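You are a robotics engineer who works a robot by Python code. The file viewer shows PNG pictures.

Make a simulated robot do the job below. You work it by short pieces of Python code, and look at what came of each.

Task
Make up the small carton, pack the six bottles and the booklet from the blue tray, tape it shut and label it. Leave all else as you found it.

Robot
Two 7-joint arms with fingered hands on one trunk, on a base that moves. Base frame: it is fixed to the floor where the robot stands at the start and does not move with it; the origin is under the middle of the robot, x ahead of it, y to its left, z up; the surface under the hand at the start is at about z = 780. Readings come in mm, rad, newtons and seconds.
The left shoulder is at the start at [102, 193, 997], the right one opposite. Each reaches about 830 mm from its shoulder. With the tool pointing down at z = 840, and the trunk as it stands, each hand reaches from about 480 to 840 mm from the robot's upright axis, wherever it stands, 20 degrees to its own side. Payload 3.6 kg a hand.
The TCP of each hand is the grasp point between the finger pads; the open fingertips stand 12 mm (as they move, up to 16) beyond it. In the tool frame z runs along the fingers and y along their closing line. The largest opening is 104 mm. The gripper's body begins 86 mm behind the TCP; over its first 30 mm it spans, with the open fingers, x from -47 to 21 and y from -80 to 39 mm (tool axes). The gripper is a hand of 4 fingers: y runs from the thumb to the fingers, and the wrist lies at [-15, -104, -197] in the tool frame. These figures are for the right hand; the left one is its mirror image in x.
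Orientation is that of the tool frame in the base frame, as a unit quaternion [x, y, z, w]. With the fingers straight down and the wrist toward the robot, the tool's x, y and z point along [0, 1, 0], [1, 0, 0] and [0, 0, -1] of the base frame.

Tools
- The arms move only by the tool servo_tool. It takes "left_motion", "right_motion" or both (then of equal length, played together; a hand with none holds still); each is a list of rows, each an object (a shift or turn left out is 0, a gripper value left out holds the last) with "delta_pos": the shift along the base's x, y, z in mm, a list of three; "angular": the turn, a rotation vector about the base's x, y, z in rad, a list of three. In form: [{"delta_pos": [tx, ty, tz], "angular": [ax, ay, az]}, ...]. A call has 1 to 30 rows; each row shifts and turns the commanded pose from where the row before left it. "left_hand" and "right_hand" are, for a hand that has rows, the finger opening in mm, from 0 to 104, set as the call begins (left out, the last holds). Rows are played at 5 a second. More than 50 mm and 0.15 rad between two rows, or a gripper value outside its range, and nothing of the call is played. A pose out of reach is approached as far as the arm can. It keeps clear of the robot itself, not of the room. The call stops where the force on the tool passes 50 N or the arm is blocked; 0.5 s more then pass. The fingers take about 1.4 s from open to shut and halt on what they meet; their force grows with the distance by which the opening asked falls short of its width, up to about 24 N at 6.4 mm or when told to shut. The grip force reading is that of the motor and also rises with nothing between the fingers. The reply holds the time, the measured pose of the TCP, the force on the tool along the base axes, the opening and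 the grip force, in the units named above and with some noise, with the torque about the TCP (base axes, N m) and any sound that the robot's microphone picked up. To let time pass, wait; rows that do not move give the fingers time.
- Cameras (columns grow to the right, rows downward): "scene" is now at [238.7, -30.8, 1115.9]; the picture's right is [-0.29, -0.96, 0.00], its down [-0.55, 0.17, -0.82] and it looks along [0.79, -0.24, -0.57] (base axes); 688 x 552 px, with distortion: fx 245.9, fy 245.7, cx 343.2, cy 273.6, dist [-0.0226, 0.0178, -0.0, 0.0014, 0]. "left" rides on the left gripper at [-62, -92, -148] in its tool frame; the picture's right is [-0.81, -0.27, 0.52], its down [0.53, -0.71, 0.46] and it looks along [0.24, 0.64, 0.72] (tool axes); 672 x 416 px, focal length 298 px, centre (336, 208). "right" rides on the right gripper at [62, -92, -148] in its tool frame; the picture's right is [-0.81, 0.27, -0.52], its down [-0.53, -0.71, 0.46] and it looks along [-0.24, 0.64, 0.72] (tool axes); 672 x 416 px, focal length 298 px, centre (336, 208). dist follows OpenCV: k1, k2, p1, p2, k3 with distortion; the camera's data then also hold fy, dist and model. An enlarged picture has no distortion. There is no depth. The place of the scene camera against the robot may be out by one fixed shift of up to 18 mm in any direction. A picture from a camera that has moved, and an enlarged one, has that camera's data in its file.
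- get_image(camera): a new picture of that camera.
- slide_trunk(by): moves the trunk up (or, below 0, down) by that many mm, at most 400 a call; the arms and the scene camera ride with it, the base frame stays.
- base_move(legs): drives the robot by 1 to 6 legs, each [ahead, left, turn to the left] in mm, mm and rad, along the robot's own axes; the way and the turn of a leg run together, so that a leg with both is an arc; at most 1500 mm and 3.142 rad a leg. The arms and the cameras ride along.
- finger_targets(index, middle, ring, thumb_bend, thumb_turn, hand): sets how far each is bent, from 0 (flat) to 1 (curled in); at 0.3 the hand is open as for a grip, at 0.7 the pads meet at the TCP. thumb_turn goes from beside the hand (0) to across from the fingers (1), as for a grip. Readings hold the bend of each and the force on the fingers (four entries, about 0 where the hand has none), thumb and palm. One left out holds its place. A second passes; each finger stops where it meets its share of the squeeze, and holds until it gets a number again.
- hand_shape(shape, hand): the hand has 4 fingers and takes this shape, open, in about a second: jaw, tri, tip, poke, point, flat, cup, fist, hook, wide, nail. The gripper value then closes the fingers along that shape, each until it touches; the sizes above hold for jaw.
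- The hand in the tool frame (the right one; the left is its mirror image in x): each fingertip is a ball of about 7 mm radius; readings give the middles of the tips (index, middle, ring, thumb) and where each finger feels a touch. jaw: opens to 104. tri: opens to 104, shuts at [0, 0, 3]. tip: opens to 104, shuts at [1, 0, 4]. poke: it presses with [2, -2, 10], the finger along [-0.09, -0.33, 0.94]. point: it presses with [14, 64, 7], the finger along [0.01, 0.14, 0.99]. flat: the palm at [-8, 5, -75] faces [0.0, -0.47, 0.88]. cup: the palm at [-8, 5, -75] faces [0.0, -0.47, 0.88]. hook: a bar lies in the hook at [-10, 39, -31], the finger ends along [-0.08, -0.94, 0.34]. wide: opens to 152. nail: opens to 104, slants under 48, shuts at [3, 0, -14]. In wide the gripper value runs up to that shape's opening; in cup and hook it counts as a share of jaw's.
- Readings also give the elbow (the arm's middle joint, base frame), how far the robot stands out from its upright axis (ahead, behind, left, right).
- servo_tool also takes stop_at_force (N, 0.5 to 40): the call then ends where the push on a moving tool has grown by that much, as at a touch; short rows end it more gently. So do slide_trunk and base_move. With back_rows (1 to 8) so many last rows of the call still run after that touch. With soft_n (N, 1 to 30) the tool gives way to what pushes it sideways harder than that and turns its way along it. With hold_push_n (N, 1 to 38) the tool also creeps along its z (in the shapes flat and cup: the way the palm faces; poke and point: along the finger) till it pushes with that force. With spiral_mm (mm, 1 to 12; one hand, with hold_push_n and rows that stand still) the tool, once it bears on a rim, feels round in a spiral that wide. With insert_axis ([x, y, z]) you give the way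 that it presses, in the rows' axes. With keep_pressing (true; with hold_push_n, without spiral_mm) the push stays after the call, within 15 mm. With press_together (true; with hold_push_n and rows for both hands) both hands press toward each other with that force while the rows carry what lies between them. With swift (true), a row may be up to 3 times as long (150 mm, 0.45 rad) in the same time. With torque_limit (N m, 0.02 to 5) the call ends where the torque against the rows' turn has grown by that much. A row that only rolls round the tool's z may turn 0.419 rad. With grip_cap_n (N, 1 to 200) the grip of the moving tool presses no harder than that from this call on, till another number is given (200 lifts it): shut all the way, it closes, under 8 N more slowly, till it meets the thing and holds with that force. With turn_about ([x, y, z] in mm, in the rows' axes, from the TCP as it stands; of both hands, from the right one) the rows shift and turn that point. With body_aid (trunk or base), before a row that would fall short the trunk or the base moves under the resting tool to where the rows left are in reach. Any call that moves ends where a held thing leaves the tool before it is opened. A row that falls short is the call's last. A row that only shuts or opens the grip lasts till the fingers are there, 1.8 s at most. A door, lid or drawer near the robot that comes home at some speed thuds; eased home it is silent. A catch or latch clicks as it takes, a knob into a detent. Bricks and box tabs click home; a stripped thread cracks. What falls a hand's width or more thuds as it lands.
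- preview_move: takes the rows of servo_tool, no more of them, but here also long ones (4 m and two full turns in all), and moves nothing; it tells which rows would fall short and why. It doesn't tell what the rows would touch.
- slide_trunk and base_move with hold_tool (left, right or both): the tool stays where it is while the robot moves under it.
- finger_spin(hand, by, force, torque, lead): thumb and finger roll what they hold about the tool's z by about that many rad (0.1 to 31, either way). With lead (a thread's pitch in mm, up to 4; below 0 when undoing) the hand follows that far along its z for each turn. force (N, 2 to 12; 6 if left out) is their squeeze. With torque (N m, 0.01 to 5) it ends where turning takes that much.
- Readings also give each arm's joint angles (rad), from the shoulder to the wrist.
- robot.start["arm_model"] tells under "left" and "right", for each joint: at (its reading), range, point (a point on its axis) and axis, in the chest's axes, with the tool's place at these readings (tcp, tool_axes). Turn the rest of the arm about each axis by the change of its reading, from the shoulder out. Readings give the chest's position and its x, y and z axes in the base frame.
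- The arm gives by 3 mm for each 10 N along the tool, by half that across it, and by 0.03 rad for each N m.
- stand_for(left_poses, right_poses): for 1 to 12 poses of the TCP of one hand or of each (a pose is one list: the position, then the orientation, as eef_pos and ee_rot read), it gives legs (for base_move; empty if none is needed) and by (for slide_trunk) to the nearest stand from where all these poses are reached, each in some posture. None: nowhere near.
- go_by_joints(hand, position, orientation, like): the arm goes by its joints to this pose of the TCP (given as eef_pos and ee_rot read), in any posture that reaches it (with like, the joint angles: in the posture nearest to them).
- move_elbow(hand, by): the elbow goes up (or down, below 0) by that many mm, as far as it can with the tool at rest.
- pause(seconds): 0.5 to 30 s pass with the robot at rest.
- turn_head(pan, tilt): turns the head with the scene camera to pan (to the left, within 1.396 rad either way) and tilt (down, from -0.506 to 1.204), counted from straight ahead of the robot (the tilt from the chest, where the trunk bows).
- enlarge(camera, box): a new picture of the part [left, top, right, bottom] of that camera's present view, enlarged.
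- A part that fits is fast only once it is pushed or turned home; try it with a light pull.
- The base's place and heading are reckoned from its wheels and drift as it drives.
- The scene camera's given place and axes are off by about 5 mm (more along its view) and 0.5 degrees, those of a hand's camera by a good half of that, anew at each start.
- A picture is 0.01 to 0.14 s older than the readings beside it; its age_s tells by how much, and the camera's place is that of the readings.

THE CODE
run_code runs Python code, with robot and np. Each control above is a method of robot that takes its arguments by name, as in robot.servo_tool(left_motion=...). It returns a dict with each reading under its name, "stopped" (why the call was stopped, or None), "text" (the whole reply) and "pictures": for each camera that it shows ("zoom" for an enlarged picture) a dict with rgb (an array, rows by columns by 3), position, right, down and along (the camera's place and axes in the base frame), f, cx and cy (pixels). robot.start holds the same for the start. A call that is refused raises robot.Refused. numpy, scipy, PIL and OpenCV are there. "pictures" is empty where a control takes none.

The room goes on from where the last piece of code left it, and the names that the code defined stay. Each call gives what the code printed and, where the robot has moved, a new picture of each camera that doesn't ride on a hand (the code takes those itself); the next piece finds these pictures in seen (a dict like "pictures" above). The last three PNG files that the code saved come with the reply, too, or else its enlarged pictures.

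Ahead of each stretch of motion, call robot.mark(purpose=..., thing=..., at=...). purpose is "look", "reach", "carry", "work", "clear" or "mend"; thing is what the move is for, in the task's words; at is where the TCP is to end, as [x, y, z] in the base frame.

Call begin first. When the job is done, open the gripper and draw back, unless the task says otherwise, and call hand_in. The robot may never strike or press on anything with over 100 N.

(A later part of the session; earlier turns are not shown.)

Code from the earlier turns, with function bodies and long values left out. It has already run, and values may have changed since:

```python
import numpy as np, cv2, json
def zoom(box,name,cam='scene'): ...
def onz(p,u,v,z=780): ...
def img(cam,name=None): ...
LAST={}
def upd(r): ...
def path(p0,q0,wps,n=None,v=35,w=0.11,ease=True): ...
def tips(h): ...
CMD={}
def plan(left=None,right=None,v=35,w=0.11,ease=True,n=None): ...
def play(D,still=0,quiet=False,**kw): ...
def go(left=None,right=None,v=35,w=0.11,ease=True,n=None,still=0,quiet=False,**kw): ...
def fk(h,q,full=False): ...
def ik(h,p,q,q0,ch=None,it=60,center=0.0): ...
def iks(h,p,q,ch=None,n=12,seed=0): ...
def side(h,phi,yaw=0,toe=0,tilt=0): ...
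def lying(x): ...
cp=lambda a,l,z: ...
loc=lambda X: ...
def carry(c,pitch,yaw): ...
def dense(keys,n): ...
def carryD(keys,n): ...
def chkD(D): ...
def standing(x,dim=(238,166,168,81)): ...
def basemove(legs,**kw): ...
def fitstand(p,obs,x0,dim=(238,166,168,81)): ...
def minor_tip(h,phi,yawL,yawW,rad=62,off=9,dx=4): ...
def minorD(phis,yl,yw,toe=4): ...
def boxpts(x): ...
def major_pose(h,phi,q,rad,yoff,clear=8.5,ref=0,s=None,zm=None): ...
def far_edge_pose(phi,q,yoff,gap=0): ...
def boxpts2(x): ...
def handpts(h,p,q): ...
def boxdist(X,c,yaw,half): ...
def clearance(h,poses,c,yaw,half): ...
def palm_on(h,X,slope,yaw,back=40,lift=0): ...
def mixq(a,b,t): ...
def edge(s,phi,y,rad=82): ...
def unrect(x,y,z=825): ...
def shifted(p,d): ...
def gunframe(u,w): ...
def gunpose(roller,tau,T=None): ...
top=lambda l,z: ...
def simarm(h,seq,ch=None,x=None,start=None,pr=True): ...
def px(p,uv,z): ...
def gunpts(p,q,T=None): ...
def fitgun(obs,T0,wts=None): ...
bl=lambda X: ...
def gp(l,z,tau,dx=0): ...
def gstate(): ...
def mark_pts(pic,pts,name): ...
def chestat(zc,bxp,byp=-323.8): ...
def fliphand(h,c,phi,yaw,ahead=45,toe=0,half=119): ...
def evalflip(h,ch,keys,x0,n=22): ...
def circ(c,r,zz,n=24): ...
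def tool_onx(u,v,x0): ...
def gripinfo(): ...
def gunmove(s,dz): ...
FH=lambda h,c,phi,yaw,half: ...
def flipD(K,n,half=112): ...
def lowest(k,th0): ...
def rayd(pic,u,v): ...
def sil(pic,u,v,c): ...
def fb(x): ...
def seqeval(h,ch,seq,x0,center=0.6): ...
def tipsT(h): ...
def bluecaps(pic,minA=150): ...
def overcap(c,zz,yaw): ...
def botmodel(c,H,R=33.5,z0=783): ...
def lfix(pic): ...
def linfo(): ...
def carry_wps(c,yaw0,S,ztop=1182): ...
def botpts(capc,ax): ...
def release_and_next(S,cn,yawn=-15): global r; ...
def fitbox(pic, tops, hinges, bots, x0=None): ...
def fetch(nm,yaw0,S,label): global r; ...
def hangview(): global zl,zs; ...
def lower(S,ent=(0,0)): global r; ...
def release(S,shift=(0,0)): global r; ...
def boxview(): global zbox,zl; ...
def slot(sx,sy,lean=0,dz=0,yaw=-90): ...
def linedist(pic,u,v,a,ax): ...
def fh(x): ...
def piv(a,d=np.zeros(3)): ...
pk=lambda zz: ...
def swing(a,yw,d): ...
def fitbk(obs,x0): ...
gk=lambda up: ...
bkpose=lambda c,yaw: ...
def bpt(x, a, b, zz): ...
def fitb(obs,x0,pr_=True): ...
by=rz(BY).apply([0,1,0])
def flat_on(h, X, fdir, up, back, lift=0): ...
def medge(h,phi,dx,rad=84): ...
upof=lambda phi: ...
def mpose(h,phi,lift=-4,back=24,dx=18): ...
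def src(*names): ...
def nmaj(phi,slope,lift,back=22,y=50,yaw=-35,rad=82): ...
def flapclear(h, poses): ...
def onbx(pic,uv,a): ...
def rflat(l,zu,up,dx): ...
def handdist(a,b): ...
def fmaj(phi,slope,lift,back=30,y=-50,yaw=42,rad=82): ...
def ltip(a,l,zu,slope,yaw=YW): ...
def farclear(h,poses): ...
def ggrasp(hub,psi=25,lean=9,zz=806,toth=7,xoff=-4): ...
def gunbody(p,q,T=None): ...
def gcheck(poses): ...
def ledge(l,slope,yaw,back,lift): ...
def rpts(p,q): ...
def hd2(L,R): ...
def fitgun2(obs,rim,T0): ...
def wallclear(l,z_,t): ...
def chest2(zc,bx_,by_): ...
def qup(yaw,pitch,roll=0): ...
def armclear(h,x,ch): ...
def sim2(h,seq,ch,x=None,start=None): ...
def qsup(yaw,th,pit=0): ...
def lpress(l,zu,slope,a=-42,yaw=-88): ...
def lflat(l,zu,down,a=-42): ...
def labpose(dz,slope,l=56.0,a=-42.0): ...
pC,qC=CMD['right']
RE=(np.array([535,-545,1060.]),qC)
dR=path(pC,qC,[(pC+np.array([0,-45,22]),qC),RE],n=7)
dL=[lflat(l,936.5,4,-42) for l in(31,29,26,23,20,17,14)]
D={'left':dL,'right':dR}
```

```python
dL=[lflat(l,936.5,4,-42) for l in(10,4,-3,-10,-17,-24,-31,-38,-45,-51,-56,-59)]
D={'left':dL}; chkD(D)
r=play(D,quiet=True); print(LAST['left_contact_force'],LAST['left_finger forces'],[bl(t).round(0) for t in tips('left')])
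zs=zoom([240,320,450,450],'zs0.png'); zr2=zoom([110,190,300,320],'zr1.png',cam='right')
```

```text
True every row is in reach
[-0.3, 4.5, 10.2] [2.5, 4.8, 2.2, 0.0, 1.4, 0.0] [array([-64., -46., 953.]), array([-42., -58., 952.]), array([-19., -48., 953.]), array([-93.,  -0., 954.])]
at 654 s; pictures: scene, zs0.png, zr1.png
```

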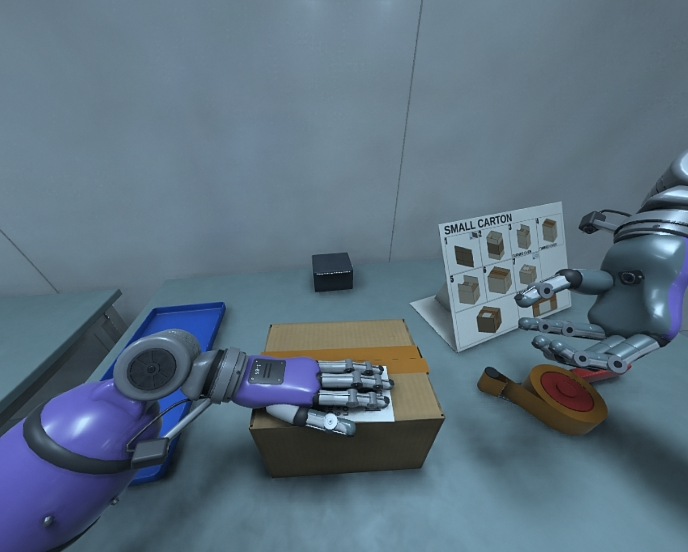

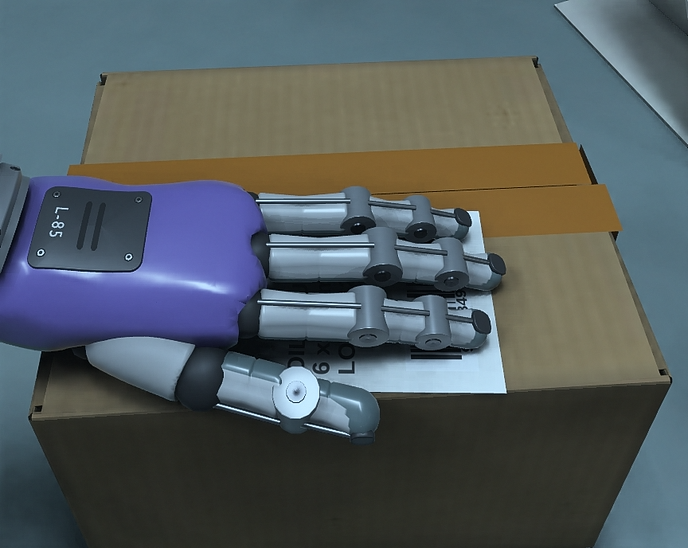

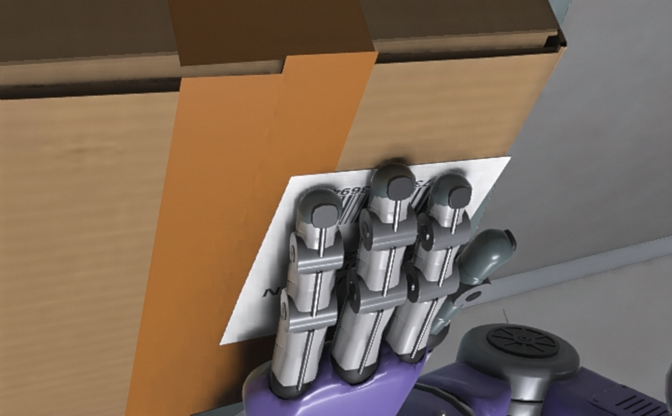

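```python
W=[lflat(-55,958,5,-42),lflat(10,980,7,-42),lflat(95,985,8,-42)]
robot.mark(purpose="clear",thing="label",at=[float(a) for a in W[-1][0]])
r=go(left=W,v=26,quiet=True,still=1); print(LAST['left_contact_force'])
zs=zoom([280,345,410,435],'zs0.png'); zr2=zoom([120,160,300,280],'zr1.png',cam='right'); zl_=lfix(zoom([270,70,390,190],'l.png',cam='left'))
```

```text
[-0.1, -0.9, 0.1]
at 657 s; pictures: scene, zs0.png, zr1.png, l.png
```

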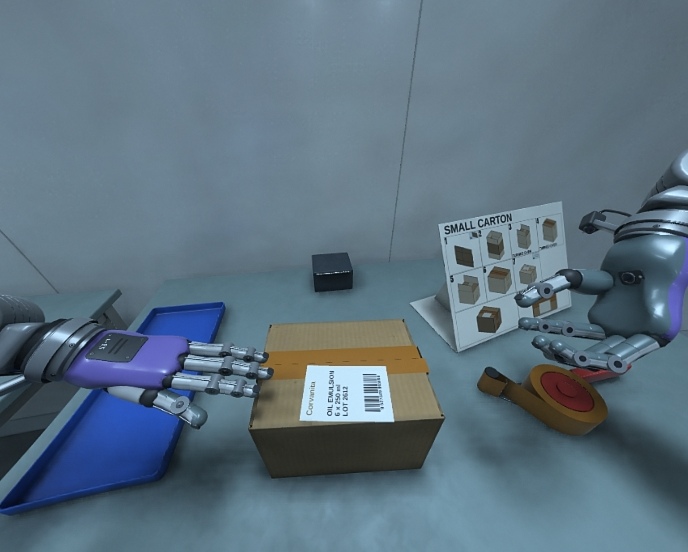

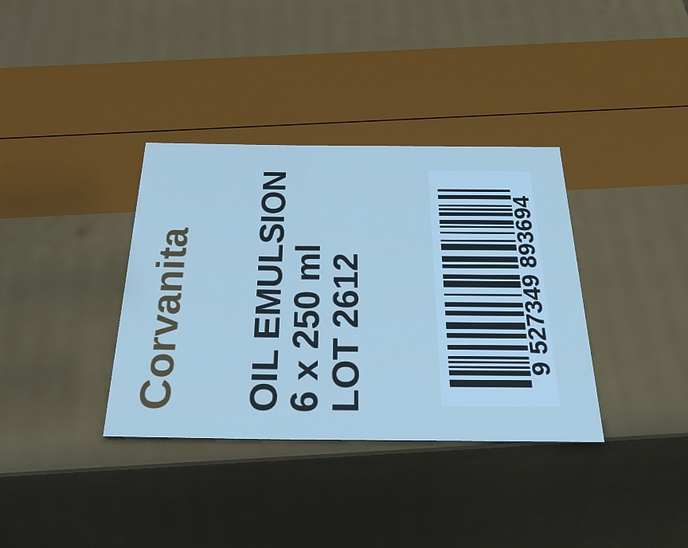

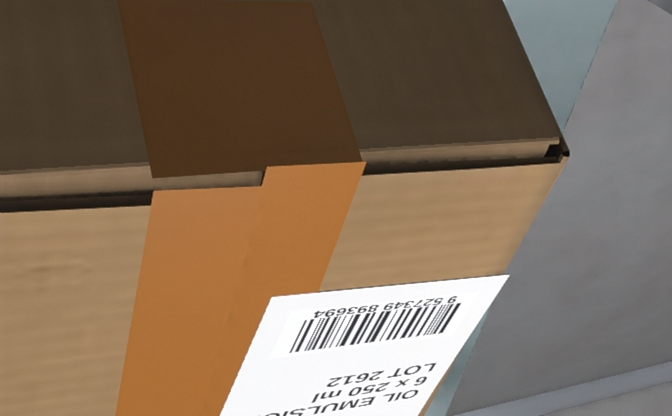

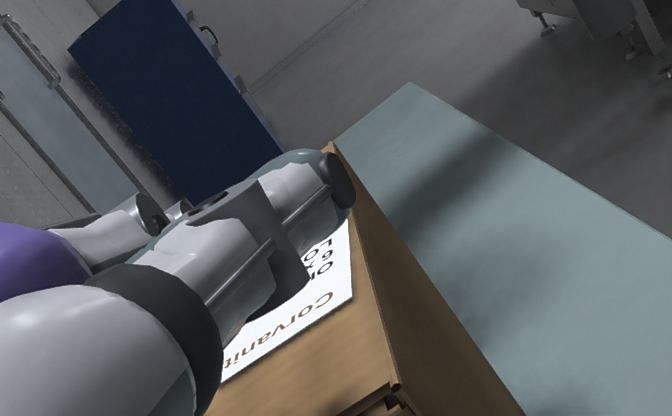

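```python
print([bl(onz(zs,u,v,949.5)).round(1) for u,v in[(146,143),(559,147),(604,442),(104,436)]],'edge',[bl(onz(zs,u,v,948)).round(1) for u,v in[(5,476),(685,436)]],'seam',[bl(onz(zs,u,v,949)).round(1) for u,v in[(5,138),(685,106)]])
ks=[(75,978,6,-36),(52,965,5,-31),(43,951,4,-30),(42,942,4,-30),(41,937,4,-30),(32,936.5,4,-30.5),(16,936.5,4,-31.5),(0,936.5,4,-32.5),(-16,936.5,4,-33.5),(-32,936.5,4,-34.5),(-47,936.5,4,-35.5),(-59,936.5,4,-37),(-64,936.5,4,-43),(-65,936.5,4,-51),(-62,936.5,4,-57),(-50,936.5,4,-57),(-35,936.5,4,-56),(-19,936.5,4,-55),(-3,936.5,4,-54),(13,936.5,4,-53),(28,936.5,4,-52),(39,936.5,4,-51.5),(44,937,4,-51),(46,950,4,-51),(58,970,6,-50),(85,990,7,-48),(120,1005,8,-46),(150,1015,8,-44),(165,1018,8,-44)]
D={'left':[lflat(*k) for k in ks]}; chkD(D)
robot.mark(purpose="work",thing="label, rubbing its edges down",at=[float(a) for a in D['left'][22][0]])
r=play({'left':D['left'][:23]},quiet=True); print(LAST['left_contact_force'],LAST['left_finger forces'])
robot.mark(purpose="clear",thing="carton",at=[float(a) for a in D['left'][-1][0]])
r=play({'left':D['left'][23:]},quiet=True,still=1); print(LAST['left_contact_force'])
zs=zoom([240,310,450,485],'zs0.png'); zr2=zoom([80,30,320,320],'zr1.png',cam='right'); pl=img('left','l.png')
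```

```text
[array([ -3. ,  50. , 949.5]), array([-10.6, -63.7, 949.5]), array([-86.7, -58.9, 949.5]), array([-79.2,  54.5, 949.5])] edge [array([-85.7,  76. , 948. ]), array([-85.8, -78. , 948. ])] seam [array([  1.1,  89.2, 949. ]), array([   1. , -102.2,  949. ])]
True every row is in reach
[-0.5, -5.2, 10.1] [1.6, 4.9, 3.6, 0.0, 0.0, 0.0]
[-0.3, -0.1, 0.9]
at 664 s; pictures: scene, zs0.png, zr1.png, l.png
```

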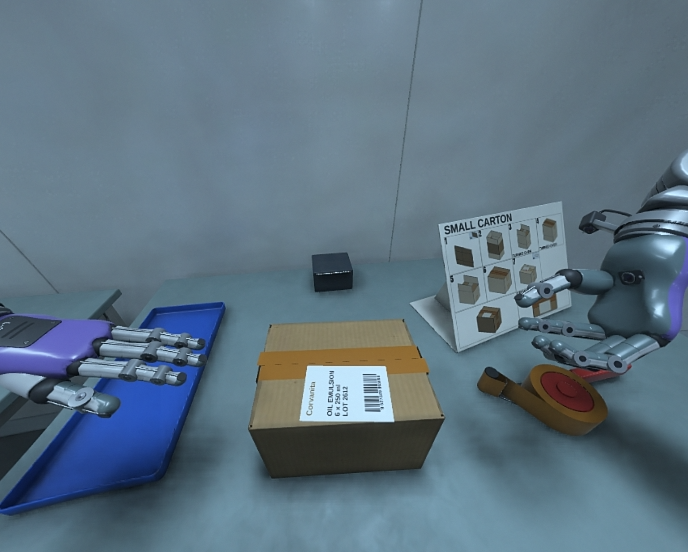

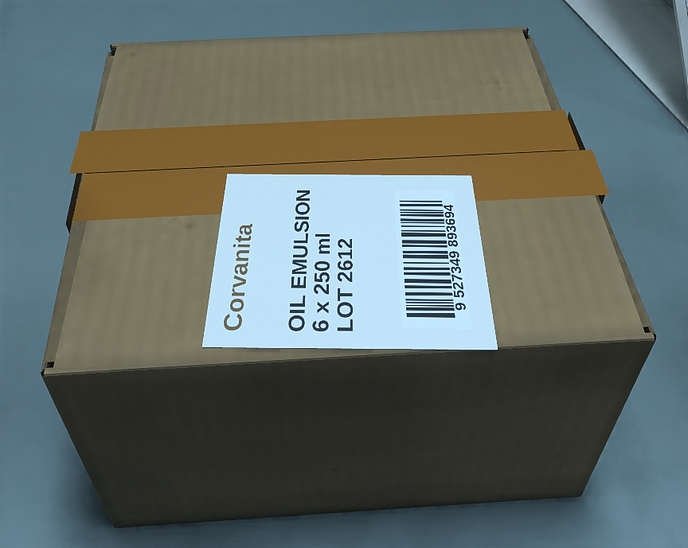

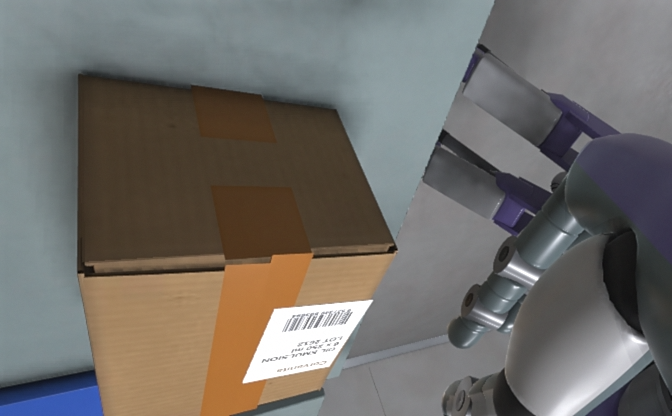

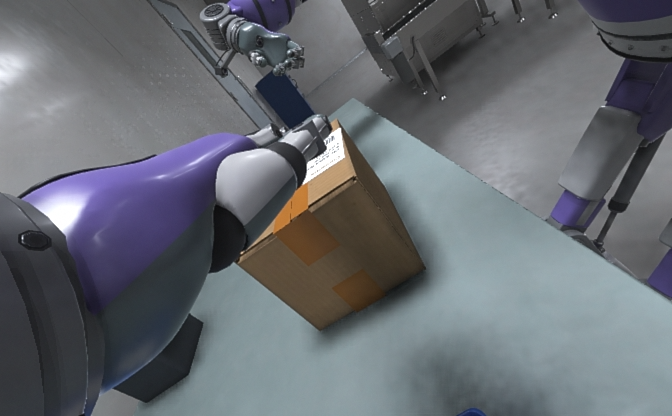

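```python
pL,qL=CMD['left']; pC,qC=CMD['right']
WL=[(pL+np.array([0,70,50]),qL)]; WR=[(pC+np.array([0,-55,35]),qC)]
R_,n,D=plan(left=WL,right=WR,v=18); chkD(D)
robot.mark(purpose="clear",thing="carton",at=[float(a) for a in WR[0][0]])
r=play(D,right_hand=104,grip_cap_n=200,still=2); print(LAST['right_finger_gap'],LAST['left_finger_gap'])
zd=zoom([305,247,361,296],'zd.png'); zg=zoom([465,340,645,450],'zg0.png'); ps=img('scene','s.png')
print('dispenser',onz(zd,143,496,780).round(0),onz(zd,560,459,780).round(0))
print('tray far right corner',onz(ps,224,303,800).round(0),'card corner',onz(ps,459,351,780).round(0))
```

```text
True every row is in reach
t 665.2 None
left [544.2, -10.9, 1021.2] F [-0.4, -0.1, 0.4] ff [0.0, 0.0, 0.0, 0.0, 0.1, 0.0] bend [0.01, 0.0, 0.0, 0.7, 0.0]
   tips [[528.4, -91.6, 1076.7], [550.9, -104.2, 1076.5], [573.3, -96.7, 1077.1], [501.8, -45.4, 1084.6]]
right [534.4, -599.0, 1095.1] F [-1.0, 1.0, 0.4] ff [0.1, 0.0, 0.0, 0.0, 0.0, 0.1] bend [0.31, 0.3, 0.3, 0.34, 0.97]
   tips [[500.1, -605.8, 1048.3], [485.8, -603.2, 1059.0], [474.8, -603.8, 1069.3], [574.3, -588.6, 1139.1]]
96.2 96.0
dispenser [ 974. -294.  780.] [ 979. -413.  780.]
tray far right corner [921. -36. 800.] card corner [ 710. -633.  780.]
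at 666 s; pictures: scene, zd.png, zg0.png, s.png
```

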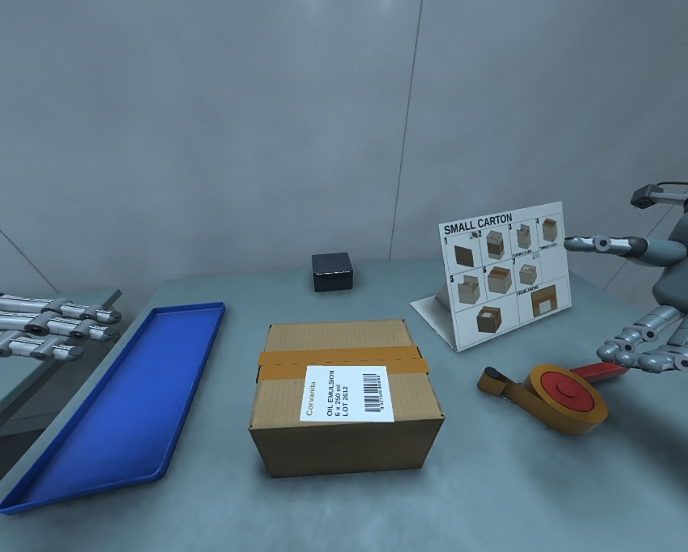

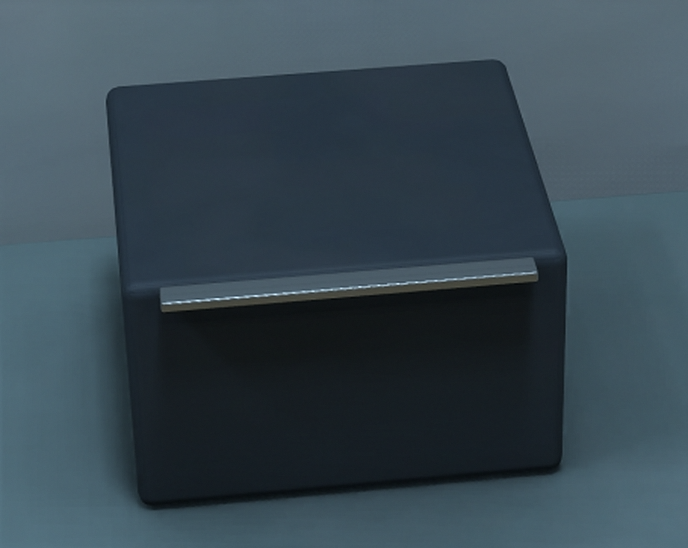

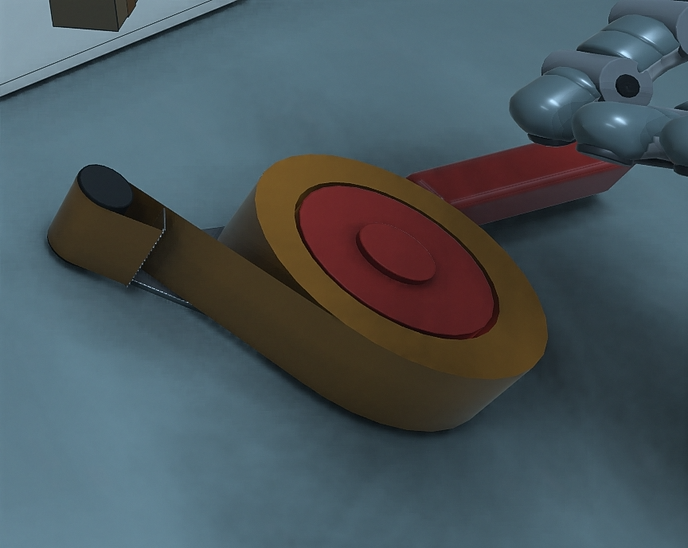

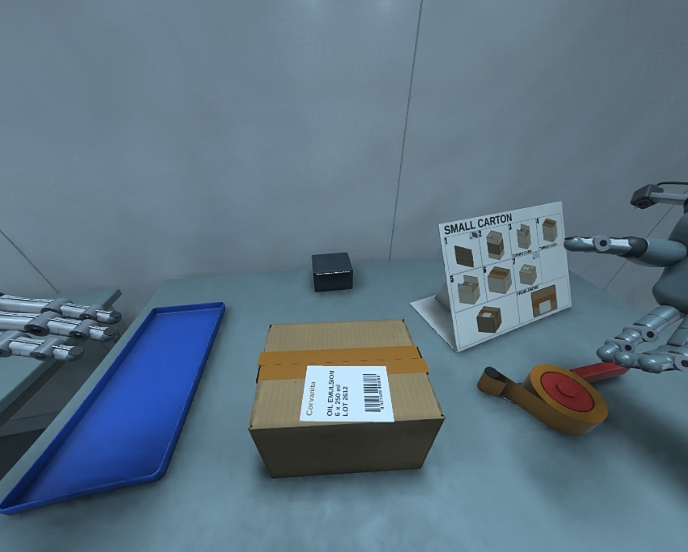

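Request:
hand_in()

```text
Handed in.
```

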